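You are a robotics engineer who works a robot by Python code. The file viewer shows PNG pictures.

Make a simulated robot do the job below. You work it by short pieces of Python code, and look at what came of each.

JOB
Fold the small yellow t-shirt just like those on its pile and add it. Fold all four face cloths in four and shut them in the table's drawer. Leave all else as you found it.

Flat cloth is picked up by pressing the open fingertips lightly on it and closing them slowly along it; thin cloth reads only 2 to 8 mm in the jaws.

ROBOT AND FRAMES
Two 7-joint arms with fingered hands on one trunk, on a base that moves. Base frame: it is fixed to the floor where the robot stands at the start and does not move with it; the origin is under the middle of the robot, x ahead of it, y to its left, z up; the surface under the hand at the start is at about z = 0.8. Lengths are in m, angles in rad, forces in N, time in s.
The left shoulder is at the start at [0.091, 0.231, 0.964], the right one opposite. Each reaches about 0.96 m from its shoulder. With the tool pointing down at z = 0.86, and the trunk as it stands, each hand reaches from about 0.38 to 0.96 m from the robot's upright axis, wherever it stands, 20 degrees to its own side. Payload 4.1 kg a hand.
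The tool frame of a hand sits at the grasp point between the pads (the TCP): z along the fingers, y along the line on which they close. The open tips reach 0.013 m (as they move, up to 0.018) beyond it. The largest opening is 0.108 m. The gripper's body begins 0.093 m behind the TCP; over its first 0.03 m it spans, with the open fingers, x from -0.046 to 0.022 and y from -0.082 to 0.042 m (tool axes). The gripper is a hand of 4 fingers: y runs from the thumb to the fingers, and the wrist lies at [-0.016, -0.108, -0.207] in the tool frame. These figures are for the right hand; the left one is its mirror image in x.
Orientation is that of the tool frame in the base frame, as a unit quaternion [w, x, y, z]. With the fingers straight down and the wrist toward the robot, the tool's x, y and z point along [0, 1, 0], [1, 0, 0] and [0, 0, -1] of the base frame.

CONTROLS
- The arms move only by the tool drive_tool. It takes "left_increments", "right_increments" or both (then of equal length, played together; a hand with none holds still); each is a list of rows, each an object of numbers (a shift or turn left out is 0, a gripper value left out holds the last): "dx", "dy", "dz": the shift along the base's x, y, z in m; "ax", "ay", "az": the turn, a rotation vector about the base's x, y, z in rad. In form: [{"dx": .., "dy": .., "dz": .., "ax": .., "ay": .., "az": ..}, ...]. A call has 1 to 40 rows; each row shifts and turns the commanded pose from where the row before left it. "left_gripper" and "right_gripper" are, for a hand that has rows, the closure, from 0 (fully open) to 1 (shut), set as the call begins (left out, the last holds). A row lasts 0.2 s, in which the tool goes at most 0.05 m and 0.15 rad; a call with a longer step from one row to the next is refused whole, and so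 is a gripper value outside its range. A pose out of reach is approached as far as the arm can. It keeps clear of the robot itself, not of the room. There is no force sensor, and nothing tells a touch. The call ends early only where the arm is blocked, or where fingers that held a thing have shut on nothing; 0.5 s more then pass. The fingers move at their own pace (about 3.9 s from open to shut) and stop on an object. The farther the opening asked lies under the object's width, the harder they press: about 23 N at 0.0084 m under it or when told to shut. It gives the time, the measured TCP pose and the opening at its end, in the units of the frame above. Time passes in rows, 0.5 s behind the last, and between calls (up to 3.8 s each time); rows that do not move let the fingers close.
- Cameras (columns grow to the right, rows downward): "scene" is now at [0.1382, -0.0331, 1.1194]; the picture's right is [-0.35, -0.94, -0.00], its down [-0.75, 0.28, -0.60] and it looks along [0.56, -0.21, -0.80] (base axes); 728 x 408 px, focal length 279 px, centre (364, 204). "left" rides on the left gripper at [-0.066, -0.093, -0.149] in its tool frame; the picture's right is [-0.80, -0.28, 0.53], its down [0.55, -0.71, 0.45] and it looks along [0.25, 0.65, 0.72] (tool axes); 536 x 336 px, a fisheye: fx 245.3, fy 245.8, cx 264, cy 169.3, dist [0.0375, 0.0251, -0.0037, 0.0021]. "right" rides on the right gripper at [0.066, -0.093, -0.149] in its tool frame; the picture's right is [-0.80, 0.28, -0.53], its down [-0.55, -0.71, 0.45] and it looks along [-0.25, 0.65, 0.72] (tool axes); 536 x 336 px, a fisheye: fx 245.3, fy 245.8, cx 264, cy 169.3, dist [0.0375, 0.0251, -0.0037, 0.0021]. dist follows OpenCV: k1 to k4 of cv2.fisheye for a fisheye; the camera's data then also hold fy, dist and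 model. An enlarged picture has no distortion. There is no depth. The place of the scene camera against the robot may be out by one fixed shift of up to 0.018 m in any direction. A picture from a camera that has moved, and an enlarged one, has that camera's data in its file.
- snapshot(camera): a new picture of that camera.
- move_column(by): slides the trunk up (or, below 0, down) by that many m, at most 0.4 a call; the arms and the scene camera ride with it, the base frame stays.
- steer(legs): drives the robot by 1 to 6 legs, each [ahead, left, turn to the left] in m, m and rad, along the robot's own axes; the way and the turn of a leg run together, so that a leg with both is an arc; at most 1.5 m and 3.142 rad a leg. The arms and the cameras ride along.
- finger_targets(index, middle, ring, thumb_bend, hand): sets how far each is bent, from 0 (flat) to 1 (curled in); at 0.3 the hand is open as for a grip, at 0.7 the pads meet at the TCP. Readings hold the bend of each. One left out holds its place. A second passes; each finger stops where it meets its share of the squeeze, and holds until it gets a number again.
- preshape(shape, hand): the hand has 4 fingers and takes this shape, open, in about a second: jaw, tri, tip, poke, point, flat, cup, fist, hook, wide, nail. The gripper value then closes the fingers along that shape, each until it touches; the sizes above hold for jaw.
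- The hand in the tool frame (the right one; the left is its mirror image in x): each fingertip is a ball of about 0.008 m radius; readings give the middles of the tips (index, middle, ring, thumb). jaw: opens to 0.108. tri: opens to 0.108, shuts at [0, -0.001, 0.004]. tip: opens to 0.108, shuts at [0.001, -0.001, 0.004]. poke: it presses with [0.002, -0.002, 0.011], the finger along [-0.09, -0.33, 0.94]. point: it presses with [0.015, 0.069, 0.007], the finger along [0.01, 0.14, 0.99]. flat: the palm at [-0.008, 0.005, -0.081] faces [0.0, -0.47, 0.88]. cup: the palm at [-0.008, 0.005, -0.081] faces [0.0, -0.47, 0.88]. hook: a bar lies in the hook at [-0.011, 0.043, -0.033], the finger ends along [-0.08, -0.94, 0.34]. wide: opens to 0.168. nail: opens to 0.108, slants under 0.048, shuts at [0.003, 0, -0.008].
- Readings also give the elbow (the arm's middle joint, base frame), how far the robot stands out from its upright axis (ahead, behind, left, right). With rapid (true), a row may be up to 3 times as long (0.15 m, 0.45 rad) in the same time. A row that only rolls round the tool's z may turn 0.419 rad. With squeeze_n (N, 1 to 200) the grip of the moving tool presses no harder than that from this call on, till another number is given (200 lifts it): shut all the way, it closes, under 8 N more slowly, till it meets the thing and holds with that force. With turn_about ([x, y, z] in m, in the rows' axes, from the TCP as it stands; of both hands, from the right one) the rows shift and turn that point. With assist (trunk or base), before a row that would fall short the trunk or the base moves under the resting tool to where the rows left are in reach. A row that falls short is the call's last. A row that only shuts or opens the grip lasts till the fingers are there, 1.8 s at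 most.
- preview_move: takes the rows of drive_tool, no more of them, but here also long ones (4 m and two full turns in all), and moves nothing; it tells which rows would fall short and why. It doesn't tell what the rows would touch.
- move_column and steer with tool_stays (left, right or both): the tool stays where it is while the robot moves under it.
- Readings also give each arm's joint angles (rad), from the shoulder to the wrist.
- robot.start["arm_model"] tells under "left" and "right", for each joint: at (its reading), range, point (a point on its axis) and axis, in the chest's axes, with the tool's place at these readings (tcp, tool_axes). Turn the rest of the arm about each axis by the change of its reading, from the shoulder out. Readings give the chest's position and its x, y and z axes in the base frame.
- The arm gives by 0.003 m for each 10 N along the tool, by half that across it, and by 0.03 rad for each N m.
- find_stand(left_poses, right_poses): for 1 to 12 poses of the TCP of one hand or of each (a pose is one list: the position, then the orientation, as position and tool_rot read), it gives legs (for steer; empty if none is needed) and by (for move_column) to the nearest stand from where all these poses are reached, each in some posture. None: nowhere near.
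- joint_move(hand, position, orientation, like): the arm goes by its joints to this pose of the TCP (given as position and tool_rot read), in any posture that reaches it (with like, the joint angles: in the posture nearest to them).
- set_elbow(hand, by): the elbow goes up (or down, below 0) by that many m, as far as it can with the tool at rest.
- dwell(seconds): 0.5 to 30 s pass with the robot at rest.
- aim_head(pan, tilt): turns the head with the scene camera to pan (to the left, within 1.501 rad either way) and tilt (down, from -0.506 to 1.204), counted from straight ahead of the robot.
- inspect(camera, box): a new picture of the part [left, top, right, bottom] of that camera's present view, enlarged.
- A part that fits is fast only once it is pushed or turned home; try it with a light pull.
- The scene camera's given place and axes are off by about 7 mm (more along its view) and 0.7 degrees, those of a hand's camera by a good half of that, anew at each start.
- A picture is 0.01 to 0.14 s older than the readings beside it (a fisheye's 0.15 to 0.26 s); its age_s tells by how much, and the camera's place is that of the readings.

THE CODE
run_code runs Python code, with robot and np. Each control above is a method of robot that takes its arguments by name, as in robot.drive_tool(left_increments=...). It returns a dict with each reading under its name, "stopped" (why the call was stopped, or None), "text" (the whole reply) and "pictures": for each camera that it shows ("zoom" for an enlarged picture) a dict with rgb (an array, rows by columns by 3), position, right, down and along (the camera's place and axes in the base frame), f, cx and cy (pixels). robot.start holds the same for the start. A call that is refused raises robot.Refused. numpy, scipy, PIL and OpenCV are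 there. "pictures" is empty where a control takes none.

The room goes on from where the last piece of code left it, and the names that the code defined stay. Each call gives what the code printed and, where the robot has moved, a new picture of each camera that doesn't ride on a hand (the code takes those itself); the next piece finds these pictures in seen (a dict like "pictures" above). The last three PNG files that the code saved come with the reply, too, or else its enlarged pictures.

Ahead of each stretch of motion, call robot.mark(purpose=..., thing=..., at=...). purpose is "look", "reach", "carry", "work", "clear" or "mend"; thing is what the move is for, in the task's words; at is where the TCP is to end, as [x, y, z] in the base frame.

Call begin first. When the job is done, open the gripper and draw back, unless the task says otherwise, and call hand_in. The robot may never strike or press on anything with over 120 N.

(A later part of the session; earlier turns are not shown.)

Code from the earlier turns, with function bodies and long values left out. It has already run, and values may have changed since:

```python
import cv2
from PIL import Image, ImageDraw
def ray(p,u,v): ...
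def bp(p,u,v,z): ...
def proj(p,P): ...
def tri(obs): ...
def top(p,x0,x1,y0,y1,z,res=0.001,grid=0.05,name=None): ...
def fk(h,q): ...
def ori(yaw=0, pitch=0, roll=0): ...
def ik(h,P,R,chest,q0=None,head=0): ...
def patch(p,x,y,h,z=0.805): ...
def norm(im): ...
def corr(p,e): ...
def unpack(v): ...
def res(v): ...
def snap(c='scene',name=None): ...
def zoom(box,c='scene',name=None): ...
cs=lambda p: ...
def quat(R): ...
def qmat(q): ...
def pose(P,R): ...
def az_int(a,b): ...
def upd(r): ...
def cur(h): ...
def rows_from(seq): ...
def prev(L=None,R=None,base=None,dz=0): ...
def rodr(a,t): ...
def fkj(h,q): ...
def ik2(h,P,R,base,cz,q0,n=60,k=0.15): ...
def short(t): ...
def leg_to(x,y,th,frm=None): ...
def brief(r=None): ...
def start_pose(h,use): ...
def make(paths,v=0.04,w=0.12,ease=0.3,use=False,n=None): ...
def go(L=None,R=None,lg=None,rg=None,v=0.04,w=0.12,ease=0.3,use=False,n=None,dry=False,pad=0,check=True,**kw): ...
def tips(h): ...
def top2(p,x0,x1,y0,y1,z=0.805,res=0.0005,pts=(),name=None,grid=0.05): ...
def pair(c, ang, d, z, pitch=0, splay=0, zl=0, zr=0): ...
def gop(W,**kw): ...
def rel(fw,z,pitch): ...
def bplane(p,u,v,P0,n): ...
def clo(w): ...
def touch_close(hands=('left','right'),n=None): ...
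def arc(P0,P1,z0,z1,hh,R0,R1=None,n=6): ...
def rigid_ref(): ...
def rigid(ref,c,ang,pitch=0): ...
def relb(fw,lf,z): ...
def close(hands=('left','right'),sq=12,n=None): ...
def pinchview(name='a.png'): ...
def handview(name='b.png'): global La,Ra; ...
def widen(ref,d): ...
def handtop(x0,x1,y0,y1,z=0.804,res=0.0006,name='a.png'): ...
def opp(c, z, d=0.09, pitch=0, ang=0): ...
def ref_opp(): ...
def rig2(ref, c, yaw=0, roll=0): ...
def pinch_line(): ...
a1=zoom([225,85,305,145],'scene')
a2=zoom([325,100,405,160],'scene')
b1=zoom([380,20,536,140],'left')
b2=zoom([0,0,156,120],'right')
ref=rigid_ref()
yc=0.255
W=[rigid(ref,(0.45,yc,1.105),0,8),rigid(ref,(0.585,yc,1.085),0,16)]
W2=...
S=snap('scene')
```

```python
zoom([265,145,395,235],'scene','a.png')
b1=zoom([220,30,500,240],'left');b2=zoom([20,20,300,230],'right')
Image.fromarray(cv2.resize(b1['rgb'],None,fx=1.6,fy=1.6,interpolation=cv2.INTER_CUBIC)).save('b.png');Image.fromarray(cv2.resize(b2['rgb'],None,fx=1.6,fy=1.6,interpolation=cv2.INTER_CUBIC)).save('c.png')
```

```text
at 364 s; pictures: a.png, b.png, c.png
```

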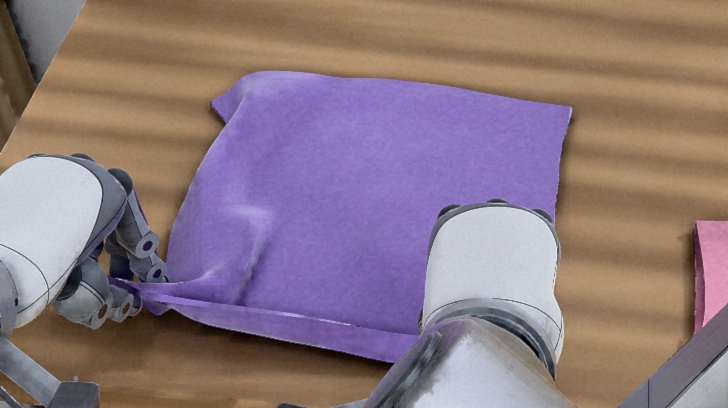

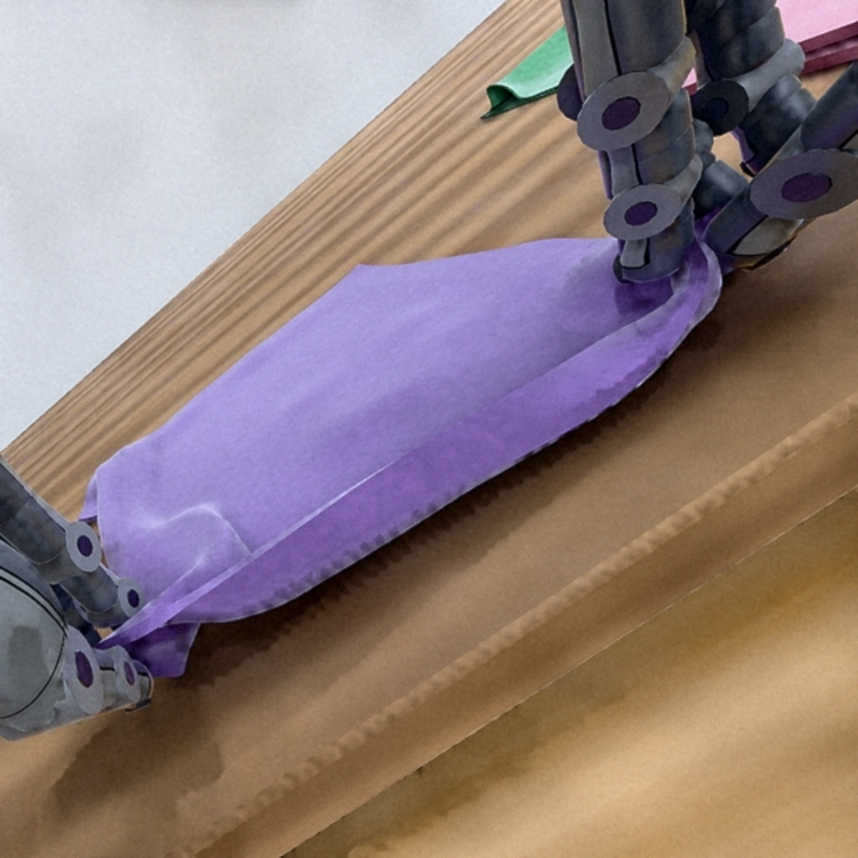

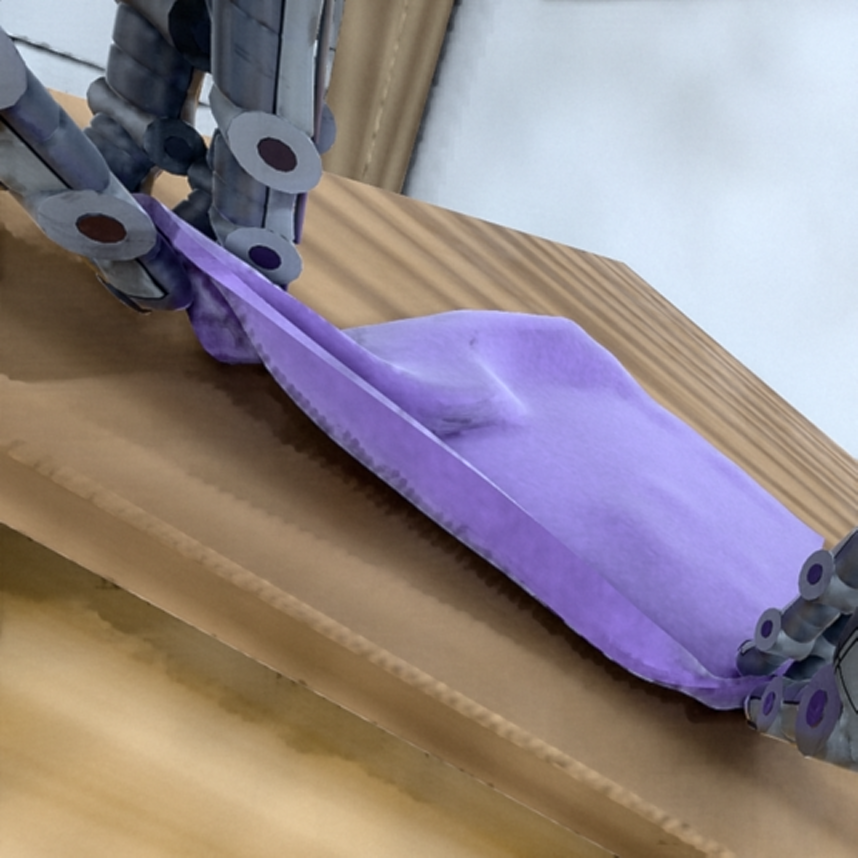

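```python
robot.mark(purpose='mend',thing='purple face cloth',at=[0.262,0.255,0.825])
gop([rigid(ref,(0.262,yc,0.825),0,22)],v=0.015)
brief();handview('c.png');zoom([265,145,395,235],'scene','a.png')
b1=zoom([220,30,500,240],'left');b2=zoom([20,20,300,230],'right');Image.fromarray(np.hstack([b1['rgb'],b2['rgb']])).save('b.png')
```

```text
t 365.1 stopped None base [-0.2974, 0.042, 0.142] chest z 1.2334
  left [0.262  0.3621 0.8251] ypr [-5.6 21.2  2. ] w 0.0 bend [0.69, 0.69, 0.72, 0.7] q [0.79, 1.15, -1.59, 1.97, -0.4, -0.82, 1.88]
  right [0.2623 0.1478 0.8254] ypr [ 5.4 21.7 -1.6] w 0.0 bend [0.7, 0.71, 0.72, 0.66] q [1.43, 0.33, -2.14, 1.94, 0.27, -1.62, 2.48]
at 365 s; pictures: scene, c.png, a.png, b.png
```

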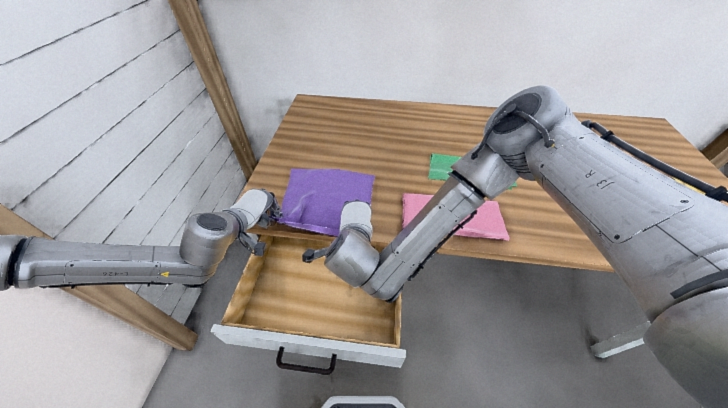

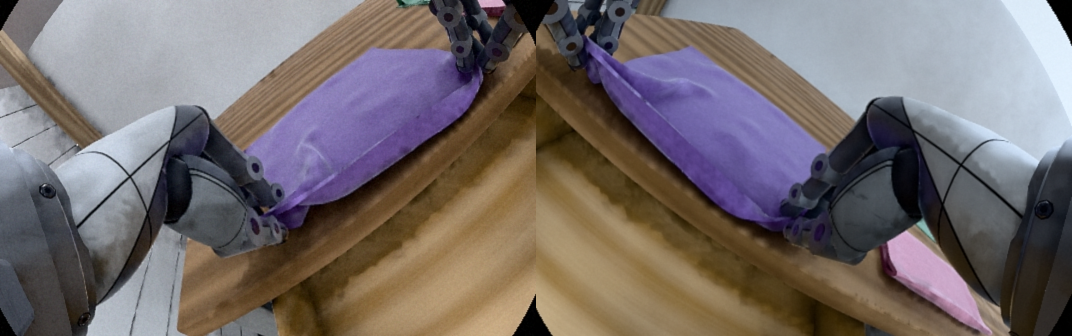

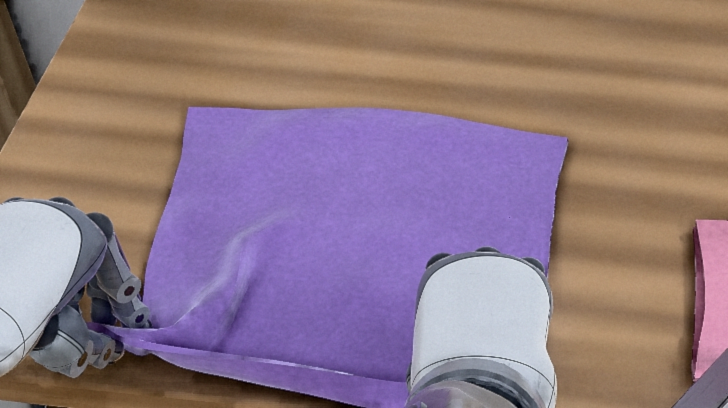

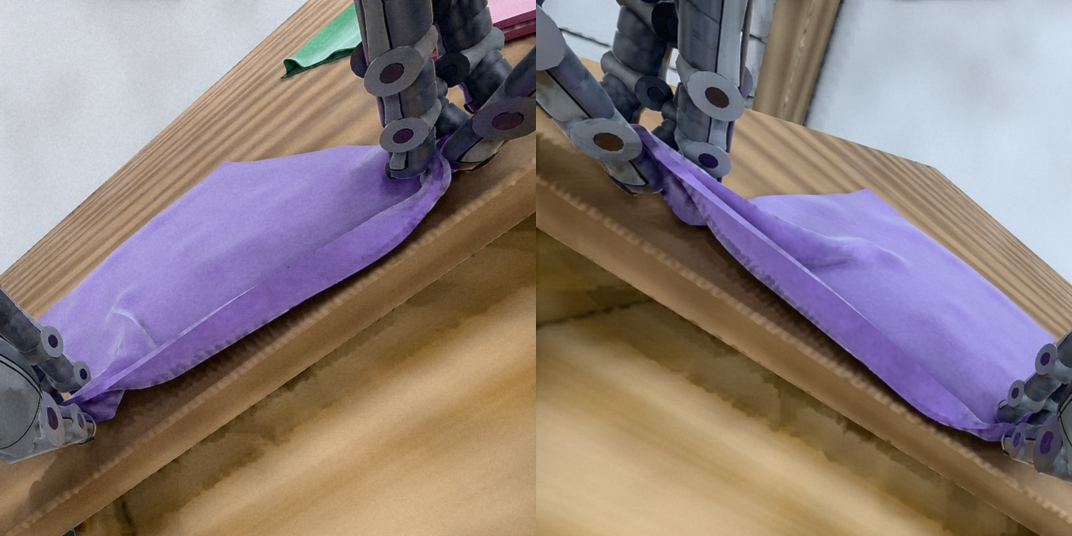

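```python
z=zoom([265,145,395,235],'scene')
for u,v in[(189,107),(400,111),(568,138),(150,255),(549,250)]: print(bp(z,u,v,0.804).round(4))
robot.mark(purpose='clear',thing='purple face cloth',at=[0.23,0.255,0.86])
def wid(P,d):
    return ((P[0][0]+[0,d,0],P[0][1]),(P[1][0]-[0,d,0],P[1][1]))
gop([rigid(ref,(0.255,yc,0.822),0,22),rigid(ref,(0.243,yc,0.820),0,22)],lg=clo(0.04),rg=clo(0.04),n=6,ease=0)
handview('c.png')
gop([wid(rigid(ref,(0.218,yc,0.822),0,20),0.004),wid(rigid(ref,(0.205,yc,0.85),0,15),0.006),wid(rigid(ref,(0.24,yc,0.885),0,8),0.006)],v=0.022)
brief();handview('b.png');zoom([265,145,395,250],'scene','a.png')
```

```text
[0.4761 0.387  0.804 ]
[0.4951 0.238  0.804 ]
[0.4859 0.1168 0.804 ]
[0.3376 0.3676 0.804 ]
[0.3807 0.1161 0.804 ]
t 369.3 stopped None base [-0.2974, 0.042, 0.142] chest z 1.2314
  left [0.2409 0.3676 0.8835] ypr [-5.4  7.6  0.7] w 0.0387 bend [0.55, 0.55, 0.55, 0.56] q [1.07, 1.29, -1.71, 2.19, 0.12, -0.83, 1.65]
  right [0.2411 0.1405 0.8845] ypr [ 5.   7.9 -0.5] w 0.0396 bend [0.56, 0.55, 0.55, 0.55] q [1.52, 0.48, -1.96, 2.14, 0.52, -1.51, 2.34]
at 369 s; pictures: scene, c.png, b.png, a.png
```

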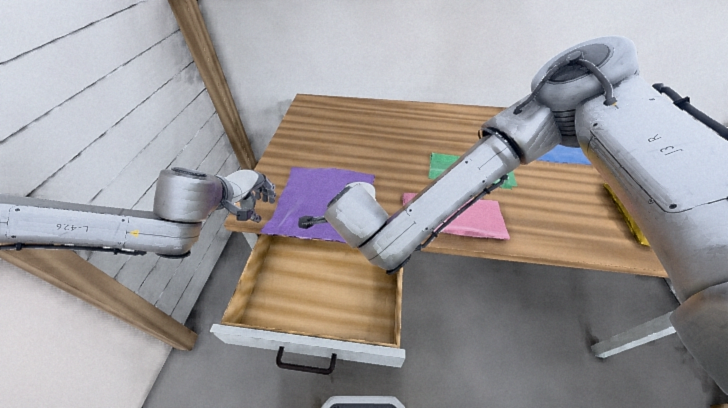

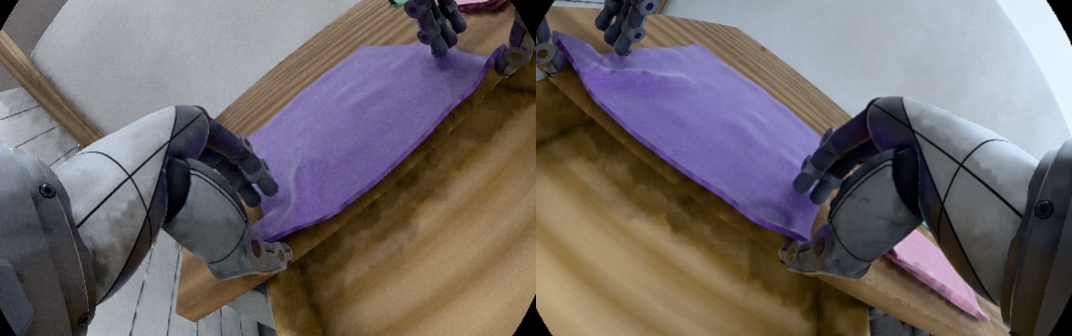

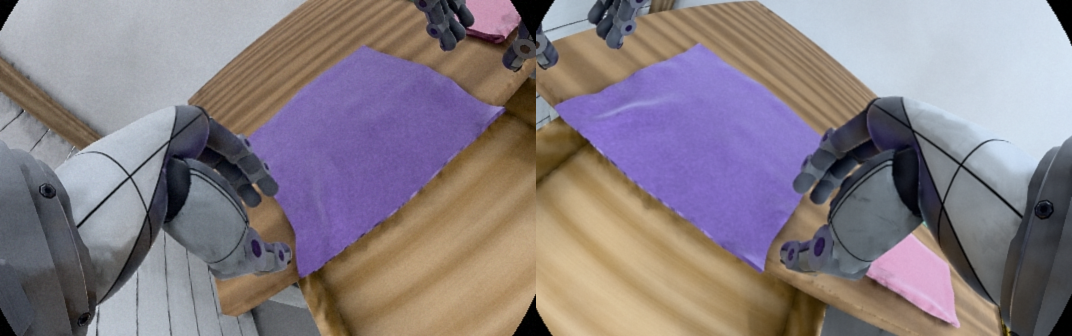

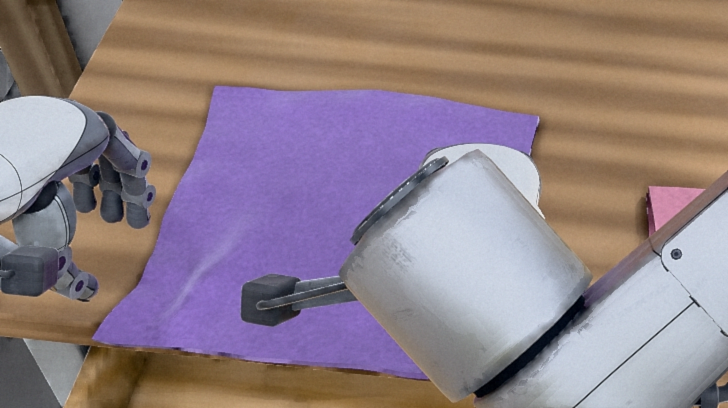

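```python
handtop(0.18,0.54,0.06,0.44,z=0.804,res=0.0006,name='a.png')
z=zoom([265,145,395,250],'scene');top2(z,0.18,0.54,0.06,0.44,z=0.804,res=0.0006,name='b.png')
z1=zoom([430,70,536,150],'left');z2=zoom([0,70,106,150],'right');Image.fromarray(np.hstack([z1['rgb'],z2['rgb']])).save('c.png')
```

```text
at 369 s; pictures: a.png, b.png, c.png
```

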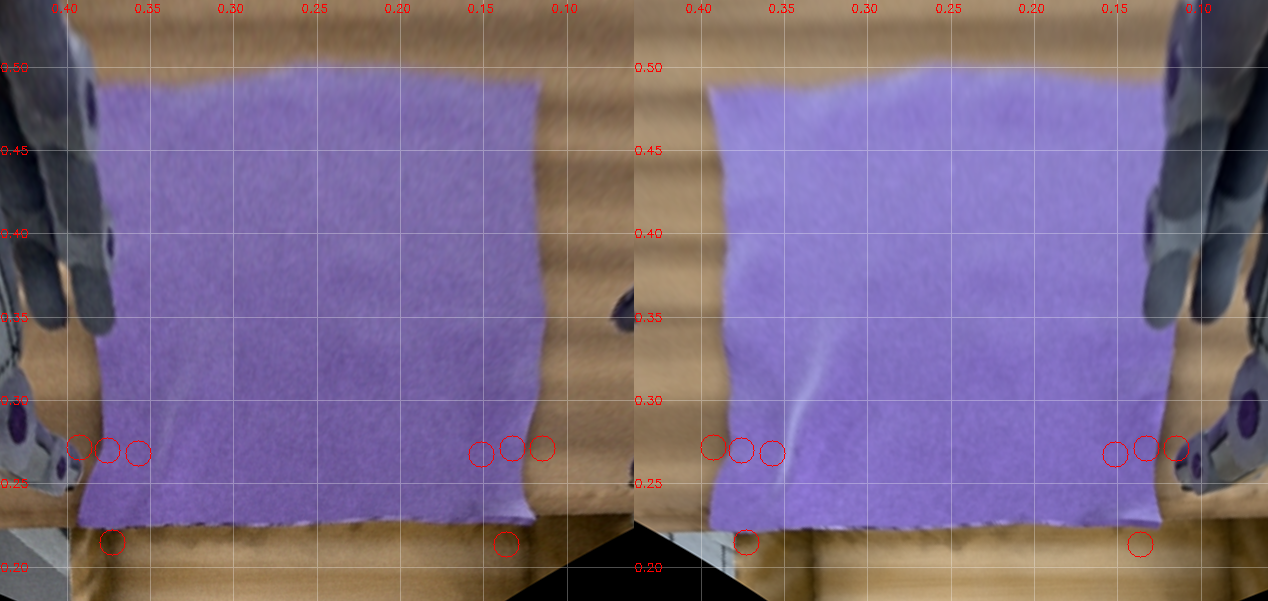

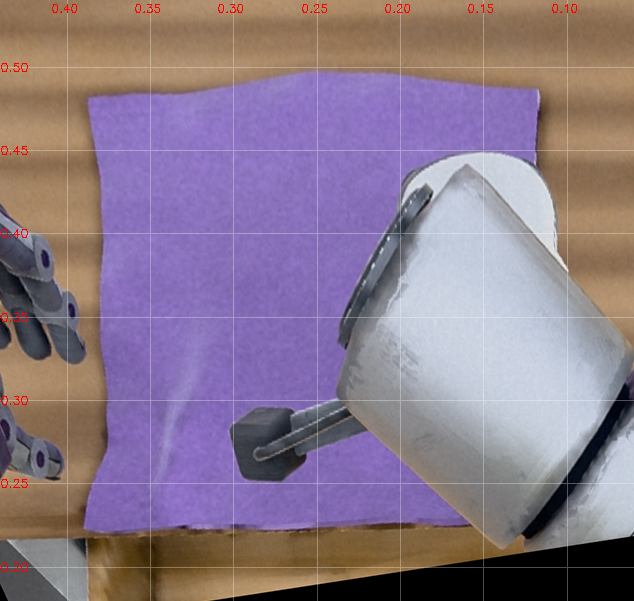

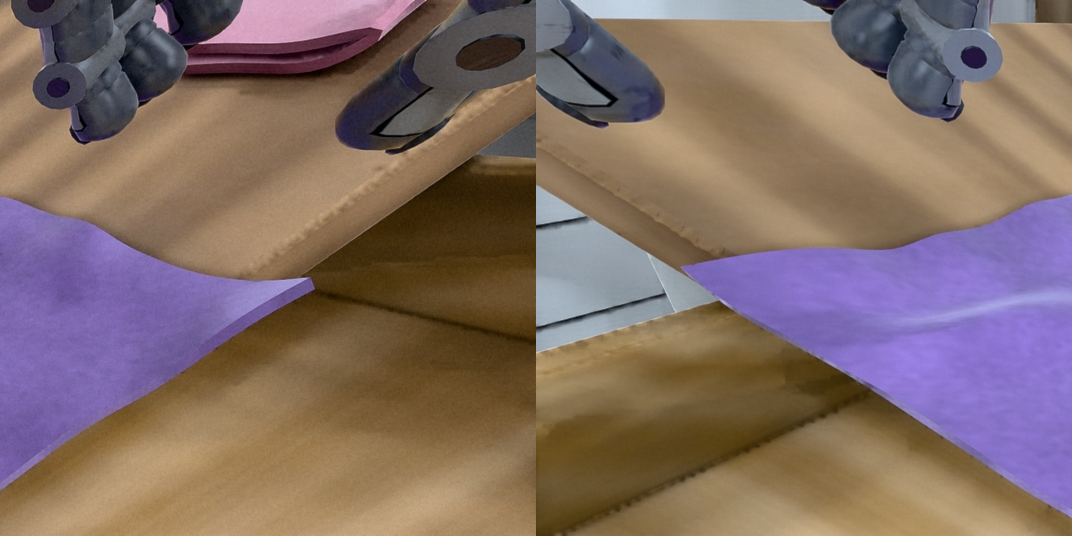

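```python
robot.mark(purpose='reach',thing='purple face cloth',at=[0.355,0.359,0.812])
PL=np.array([0.354,0.359]);PR=np.array([0.358,0.137])
go(L=[((0.32,0.362,0.865),ori(0,2)),(np.r_[PL,0.835],ori(1))],R=[((0.32,0.138,0.865),ori(2,2)),(np.r_[PR,0.835],ori(1))],lg=clo(0.045),rg=clo(0.045),v=0.03)
brief();handview();handtop(0.18,0.54,0.06,0.44,z=0.804,res=0.0006,name='a.png')
```

```text
t 371.7 stopped None base [-0.2974, 0.042, 0.142] chest z 1.2324
  left [0.3534 0.3603 0.8361] ypr [1.  0.1 0.2] w 0.0435 bend [0.53, 0.53, 0.54, 0.54] q [1.21, 1.0, -1.76, 1.79, 0.5, -0.76, 1.55]
  right [0.3575 0.1381 0.8356] ypr [ 1.1 -0.3  0. ] w 0.0441 bend [0.53, 0.53, 0.53, 0.54] q [1.47, 0.48, -1.92, 1.72, 0.69, -1.14, 2.09]
at 372 s; pictures: scene, b.png, a.png
```

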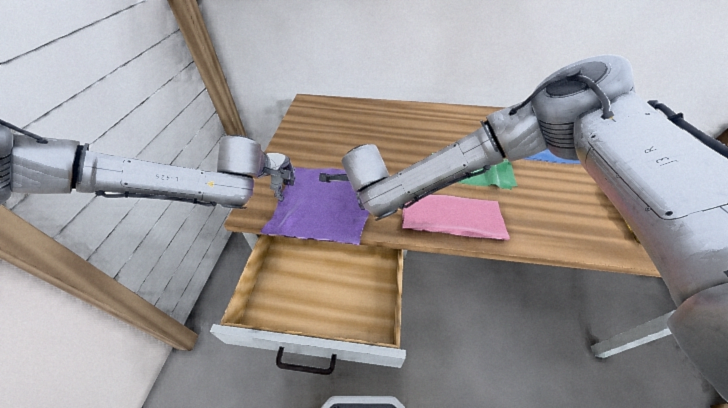

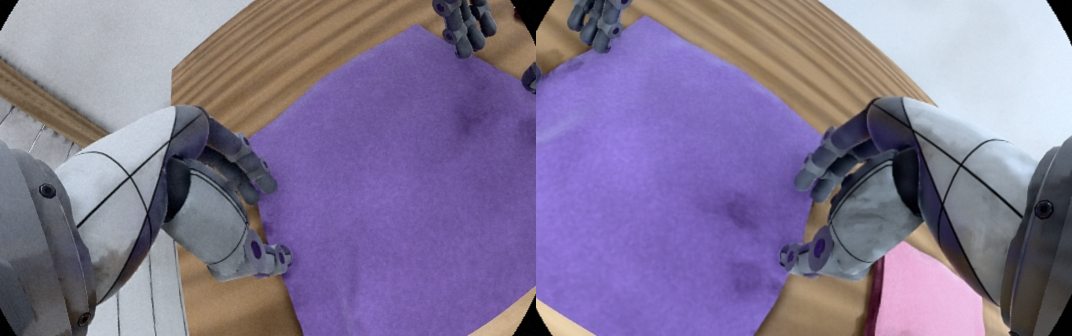

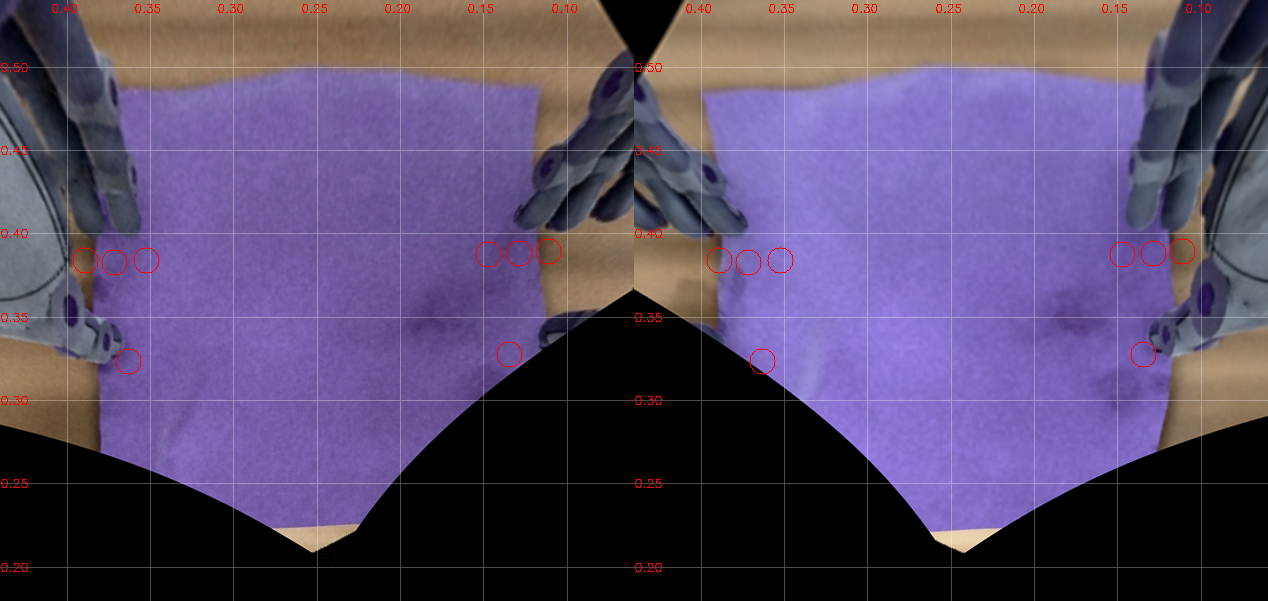

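```python
go(L=[((0.354,0.359,0.8115),ori(1))],R=[((0.358,0.137,0.8115),ori(1))],v=0.012)
close(sq=14)
brief();handview();pinchview('a.png')
```

```text
t 375.7 stopped None base [-0.2975, 0.042, 0.142] chest z 1.2347
  left [0.3546 0.358  0.8157] ypr [ 0.9  0.2 -0.3] w 0.0 bend [0.71, 0.71, 0.72, 0.64] q [1.16, 0.97, -1.74, 1.73, 0.46, -0.73, 1.56]
  right [0.3578 0.1374 0.8151] ypr [0.9 0.1 0.1] w 0.003 bend [0.7, 0.7, 0.72, 0.66] q [1.43, 0.46, -1.94, 1.67, 0.65, -1.12, 2.11]
at 376 s; pictures: scene, b.png, a.png
```

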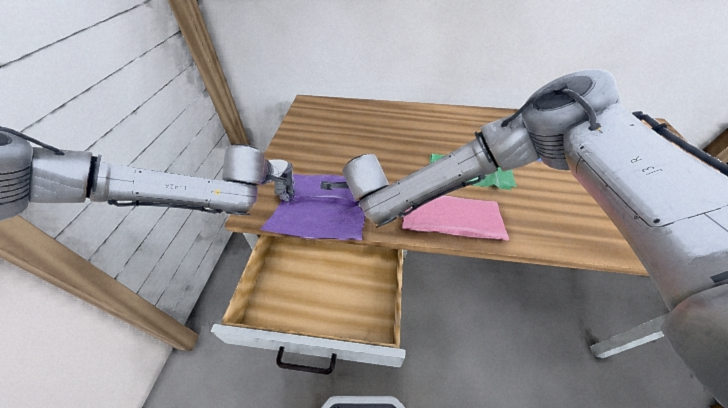

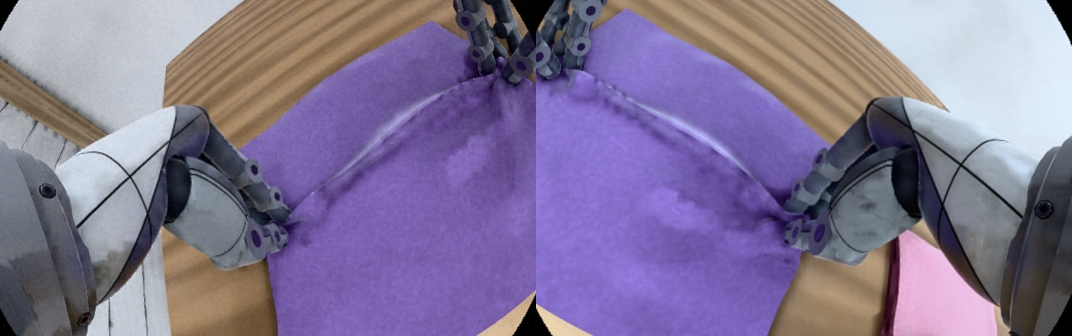

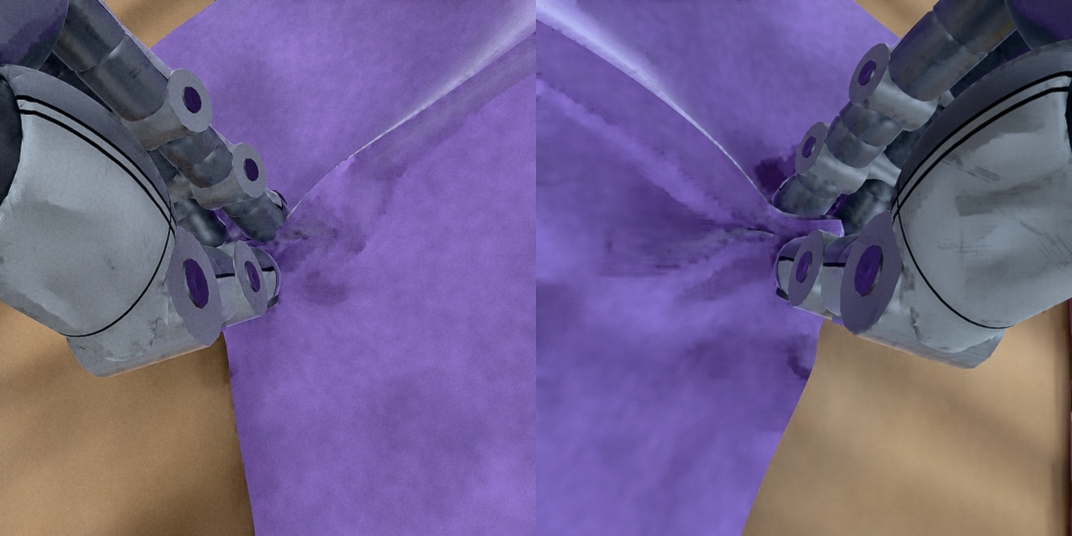

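```python
z1=zoom([440,30,536,110],'left');z2=zoom([0,30,96,110],'right');Image.fromarray(np.hstack([z1['rgb'],z2['rgb']])).save('a.png')
z3=zoom([240,190,320,260],'left');z4=zoom([260,170,330,220],'scene')
Image.fromarray(z3['rgb']).save('b.png');Image.fromarray(z4['rgb']).save('c.png')
print(tips('left').round(4),tips('right').round(4))
```

```text
[[0.3539 0.3473 0.8128]
 [0.3572 0.3682 0.8117]
 [0.3544 0.3867 0.8147]
 [0.3394 0.3573 0.8121]] [[0.3619 0.1451 0.8108]
 [0.3652 0.1266 0.8125]
 [0.358  0.1103 0.8135]
 [0.3443 0.1375 0.8124]]
at 376 s; pictures: a.png, b.png, c.png
```

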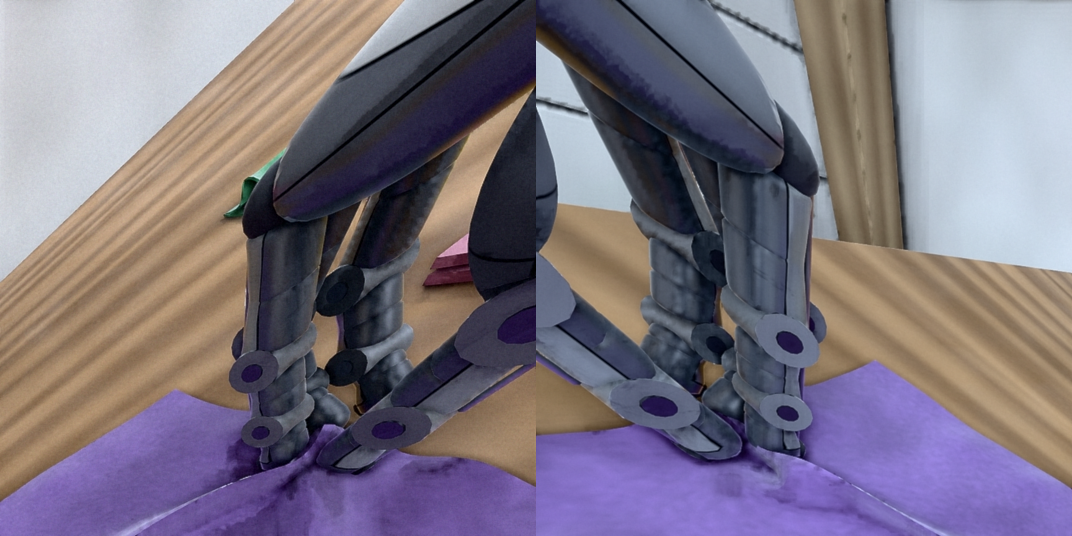

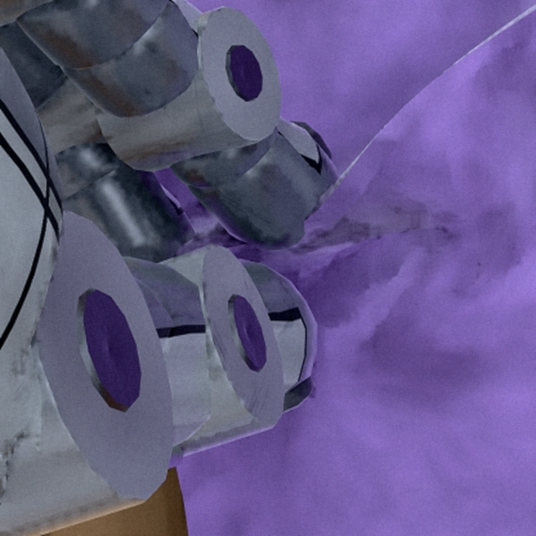

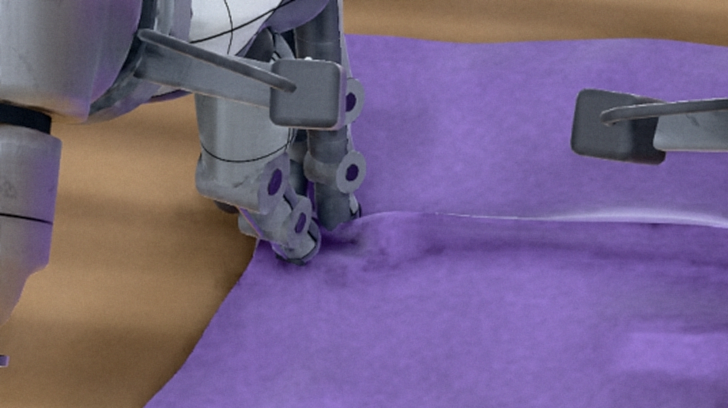

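```python
robot.mark(purpose='work',thing='purple face cloth',at=[0.40,0.36,0.955])
go(L=[((0.354,0.358,0.84),ori(1))],R=[((0.358,0.138,0.84),ori(1))],v=0.012)
brief();handview();pinchview('a.png')
```

```text
t 376.9 stopped None base [-0.2974, 0.042, 0.142] chest z 1.2346
  left [0.3536 0.3587 0.8354] ypr [0.9 0.  0.2] w 0.0 bend [0.71, 0.71, 0.72, 0.66] q [1.2, 1.0, -1.74, 1.78, 0.5, -0.76, 1.54]
  right [0.3581 0.1376 0.837 ] ypr [ 0.9 -0.  -0.2] w 0.0021 bend [0.7, 0.71, 0.72, 0.67] q [1.46, 0.48, -1.92, 1.72, 0.68, -1.15, 2.1]
at 377 s; pictures: scene, b.png, a.png
```

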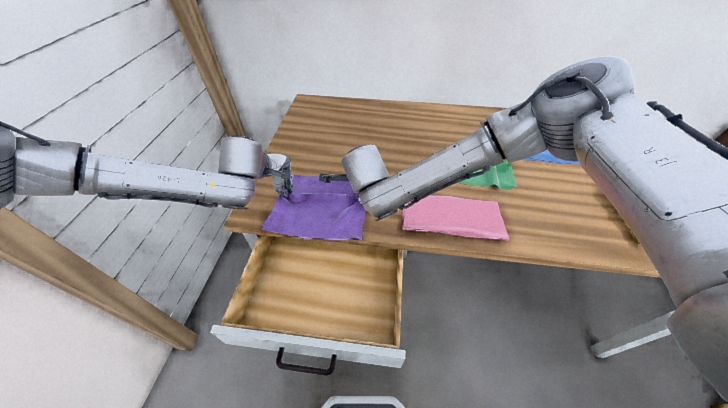

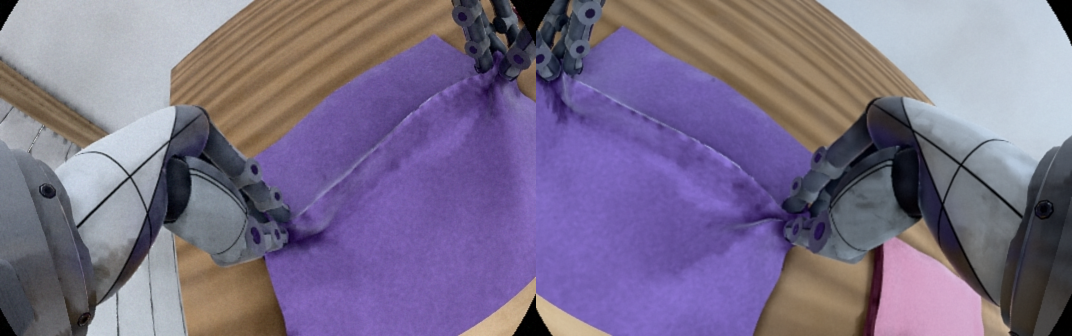

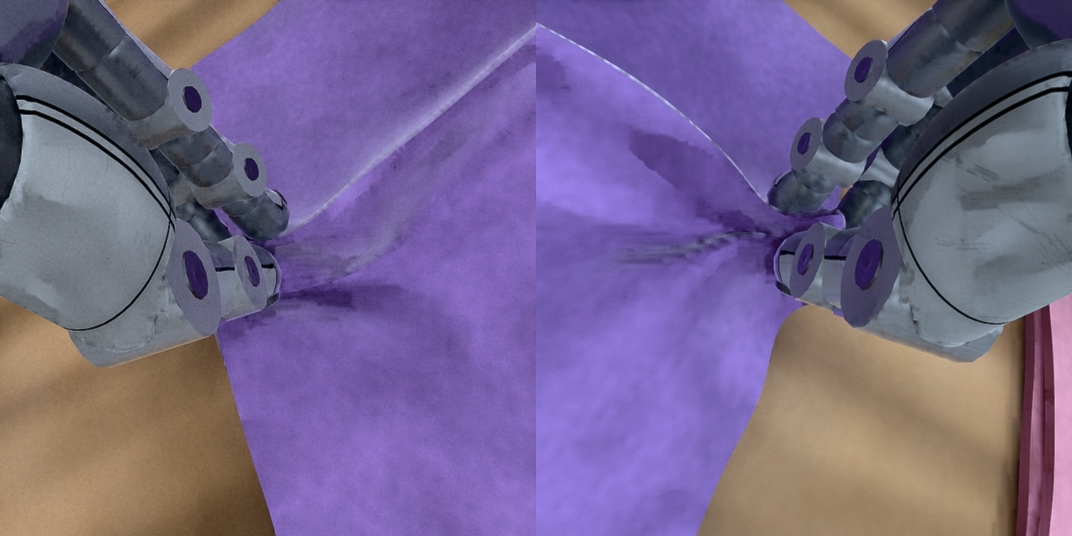

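```python
go(L=[((0.36,0.359,0.90),ori(1)),((0.40,0.36,0.95),ori(0,4)),((0.465,0.36,0.955),ori(0,10))],R=[((0.362,0.137,0.90),ori(1)),((0.40,0.136,0.95),ori(0,4)),((0.465,0.136,0.955),ori(0,10))],v=0.03)
brief();handview();zoom([250,110,430,240],'scene','a.png')
```

```text
t 379.3 stopped None base [-0.2974, 0.042, 0.142] chest z 1.2339
  left [0.4639 0.3596 0.9555] ypr [0.3 9.5 0.2] w 0.0 bend [0.71, 0.71, 0.72, 0.66] q [1.38, 0.96, -1.69, 1.62, 0.64, -0.69, 1.42]
  right [0.4644 0.1359 0.9555] ypr [ 0.1 10.1  0.1] w 0.0009 bend [0.7, 0.7, 0.72, 0.67] q [1.61, 0.54, -1.87, 1.6, 0.73, -1.11, 1.97]
at 382 s; pictures: scene, b.png, a.png
```

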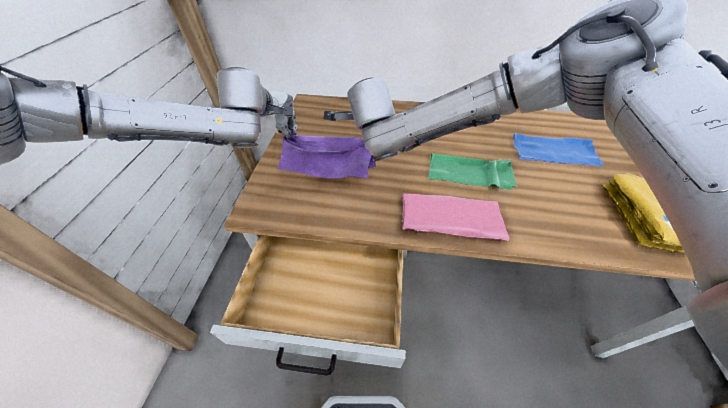

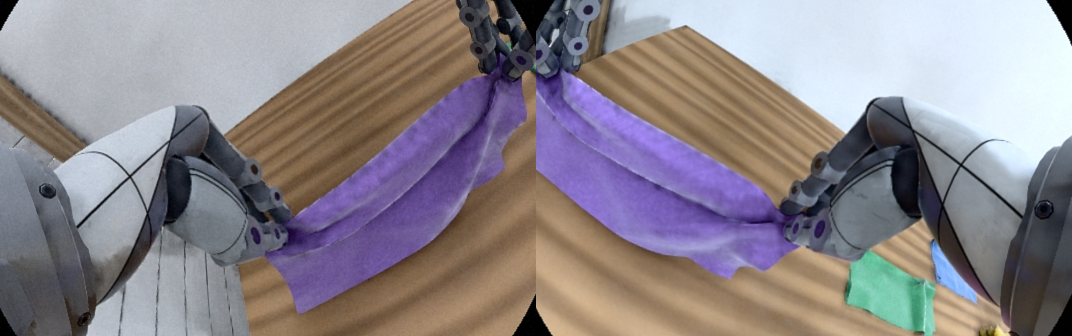

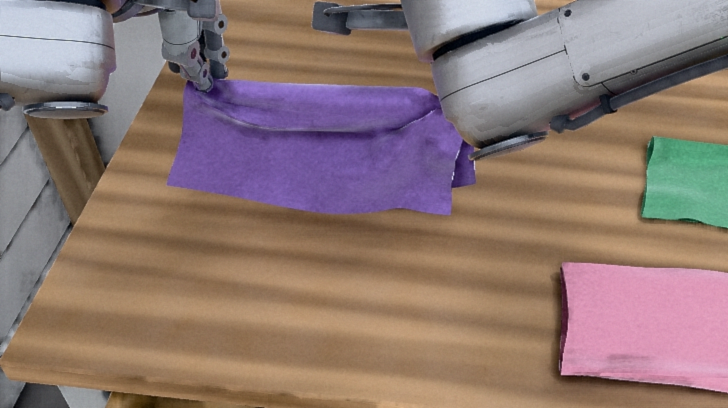

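```python
robot.mark(purpose='work',thing='purple face cloth',at=[0.30,0.25,0.822])
def pp(x,z,p,d=0.229,y=0.248): return pair((x,y),0,d,z,p)
gop([pp(0.455,0.93,11),pp(0.40,0.878,11),pp(0.34,0.838,12),pp(0.305,0.823,12)],v=0.028)
brief();handview();zoom([250,140,400,240],'scene','a.png')
```

```text
t 384.8 stopped None base [-0.2974, 0.042, 0.142] chest z 1.2339
  left [0.3055 0.3612 0.8242] ypr [-0.  12.8 -0.4] w 0.0 bend [0.71, 0.7, 0.72, 0.66] q [0.92, 1.08, -1.6, 1.91, -0.03, -0.82, 1.75]
  right [0.3044 0.1335 0.8224] ypr [ 0.1 11.8 -0. ] w 0.0 bend [0.68, 0.7, 0.72, 0.69] q [1.4, 0.44, -2.0, 1.87, 0.4, -1.43, 2.35]
at 385 s; pictures: scene, b.png, a.png
```

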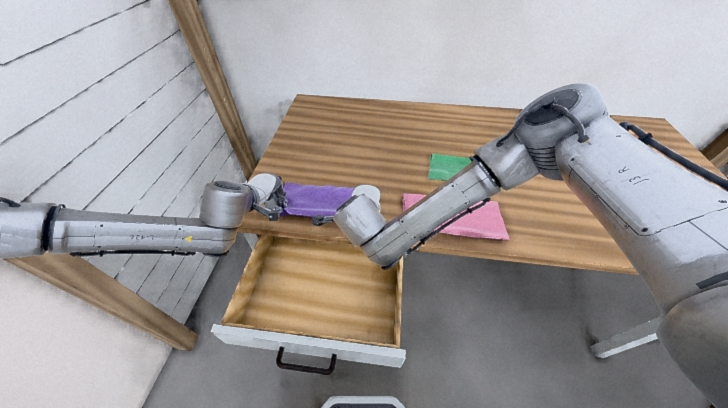

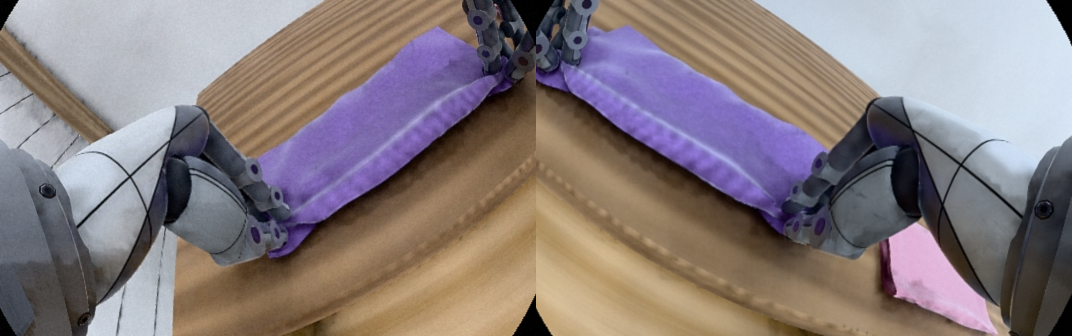

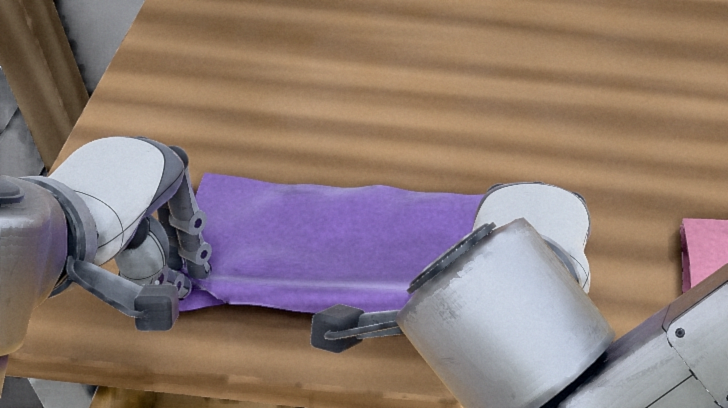

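```python
robot.mark(purpose='clear',thing='purple face cloth',at=[0.30,0.36,0.88])
gop([pp(0.298,0.822,12),pp(0.290,0.823,12)],lg=clo(0.04),rg=clo(0.04),n=5,ease=0)
go(L=[((0.283,0.363,0.85),ori(0,10)),((0.29,0.385,0.885),ori(-25,4))],R=[((0.283,0.133,0.85),ori(0,10)),((0.32,0.12,0.895),ori(25,4))],v=0.03)
brief();handview();handtop(0.24,0.48,0.06,0.44,z=0.807,res=0.0006,name='a.png');zoom([250,140,400,240],'scene','c.png')
```

```text
t 388.6 stopped None base [-0.2974, 0.042, 0.142] chest z 1.2338
  left [0.2906 0.3854 0.885 ] ypr [-25.    3.9   0.1] w 0.0402 bend [0.56, 0.55, 0.56, 0.55] q [1.28, 1.26, -1.87, 1.96, 0.43, -0.35, 1.23]
  right [0.3204 0.12   0.8952] ypr [25.   3.7  0.2] w 0.0402 bend [0.55, 0.55, 0.55, 0.55] q [1.55, 0.69, -1.99, 1.98, 0.44, -0.95, 1.94]
at 389 s; pictures: scene, b.png, a.png, c.png
```

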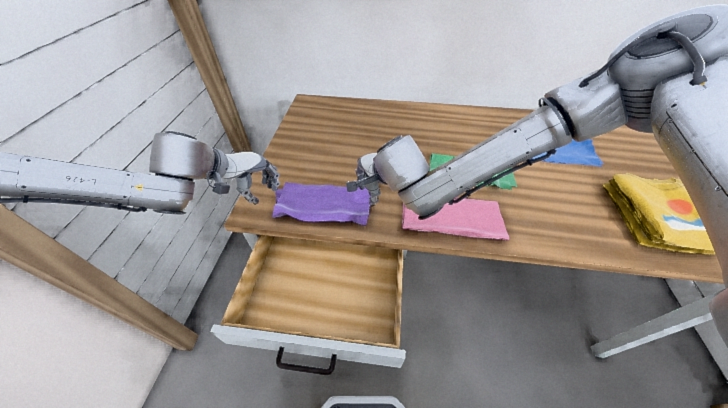

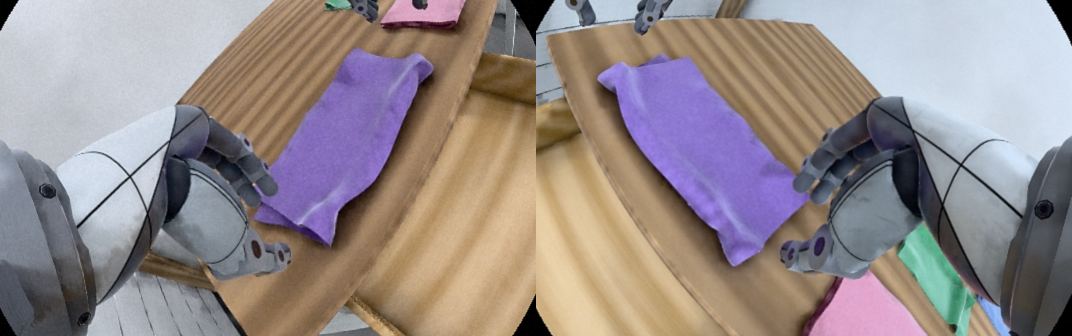

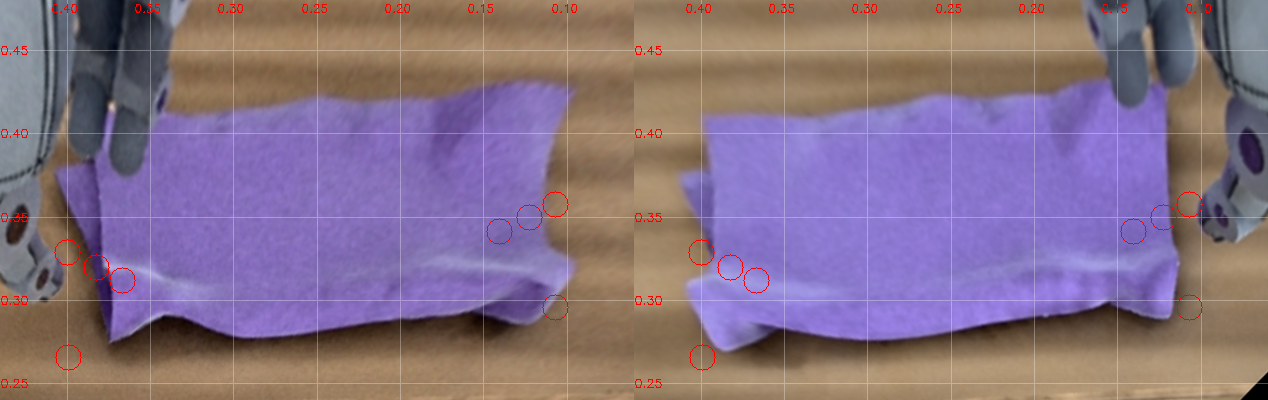

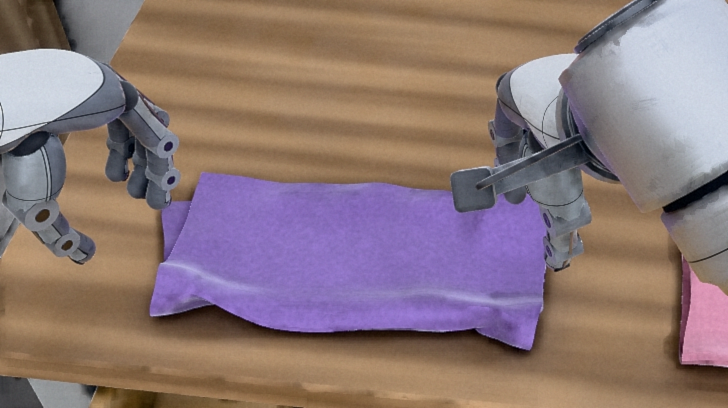

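```python
z1=zoom([245,170,365,270],'left');z2=zoom([160,150,290,280],'right');Image.fromarray(z1['rgb']).save('a.png');Image.fromarray(z2['rgb']).save('b.png')
z3=zoom([325,35,445,115],'left');z4=zoom([50,40,170,120],'right');Image.fromarray(np.hstack([z3['rgb'],z4['rgb']])).save('c.png')
```

```text
at 389 s; pictures: a.png, b.png, c.png
```

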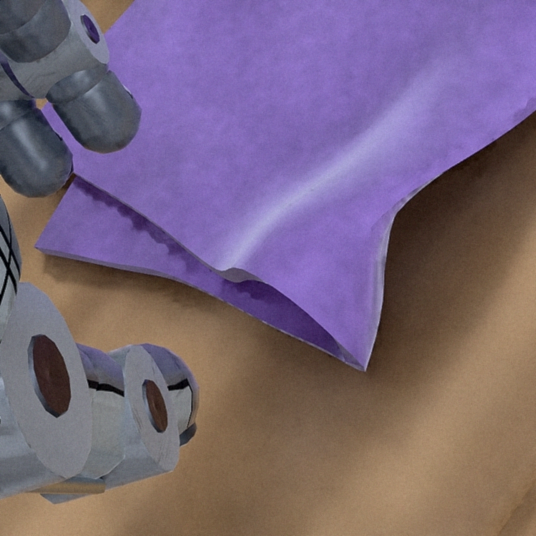

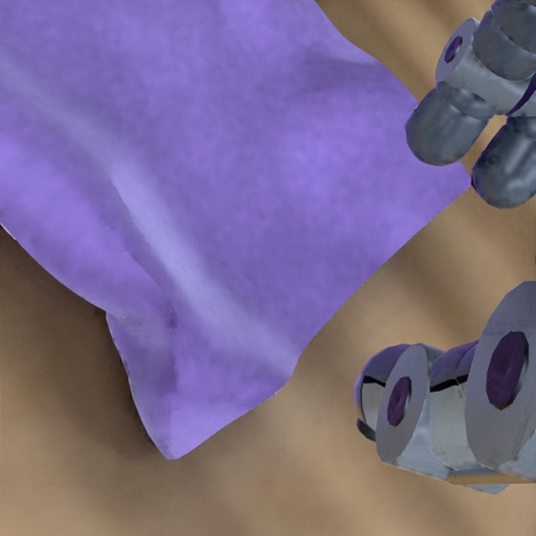

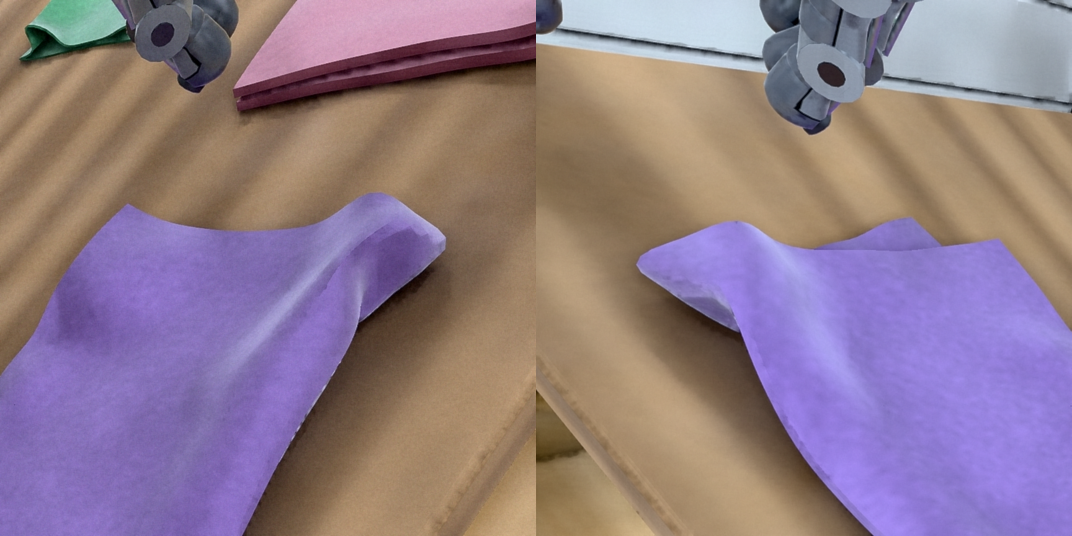

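```python
zs=zoom([250,140,400,240],'scene')
for n,o in dict(foldL=[(z1,365,371),(z4,102,263),(zs,150,315)],botL=[(z1,36,246),(z4,376,218),(zs,163,203)],topL=[(z4,466,240),(zs,202,173)],humpL=[(z1,232,272),(z4,200,222),(zs,159,264)],foldR=[(z2,172,459),(z3,445,243),(zs,530,350)],humpR=[(z2,296,372),(z3,377,193),(zs,543,303)]).items():
    X,e=tri(o);print(n,X.round(4),e)
print(bp(z3,128,205,0.808))
zoom([265,175,325,230],'scene','a.png');zoom([320,175,380,230],'scene','b.png')
```

```text
foldL [0.2682 0.3726 0.8179] [array([ 8.5, -5.6]), array([7.1, 5.5]), array([-5.6, -1.3])]
botL [0.3732 0.4045 0.8106] [array([ 5.8, -6.3]), array([3.7, 3.9]), array([-5.9, -0.7])]
topL [0.3923 0.3733 0.8273] [array([-1.1,  0.8]), array([ 0.1, -0.8])]
humpL [0.2972 0.3732 0.8348] [array([13. , -4.5]), array([11.1,  2. ]), array([-6.1,  0.1])]
foldR [0.2894 0.1174 0.8031] [array([-7.9,  8.6]), array([-6.2,  0.1]), array([ 0.3, -1.4])]
humpR [0.3149 0.1134 0.8222] [array([-16.5,  21.4]), array([-16.7,  -3.9]), array([-0.9, -1.3])]
[0.42190528 0.09936833 0.808     ]
at 389 s; pictures: a.png, b.png
```

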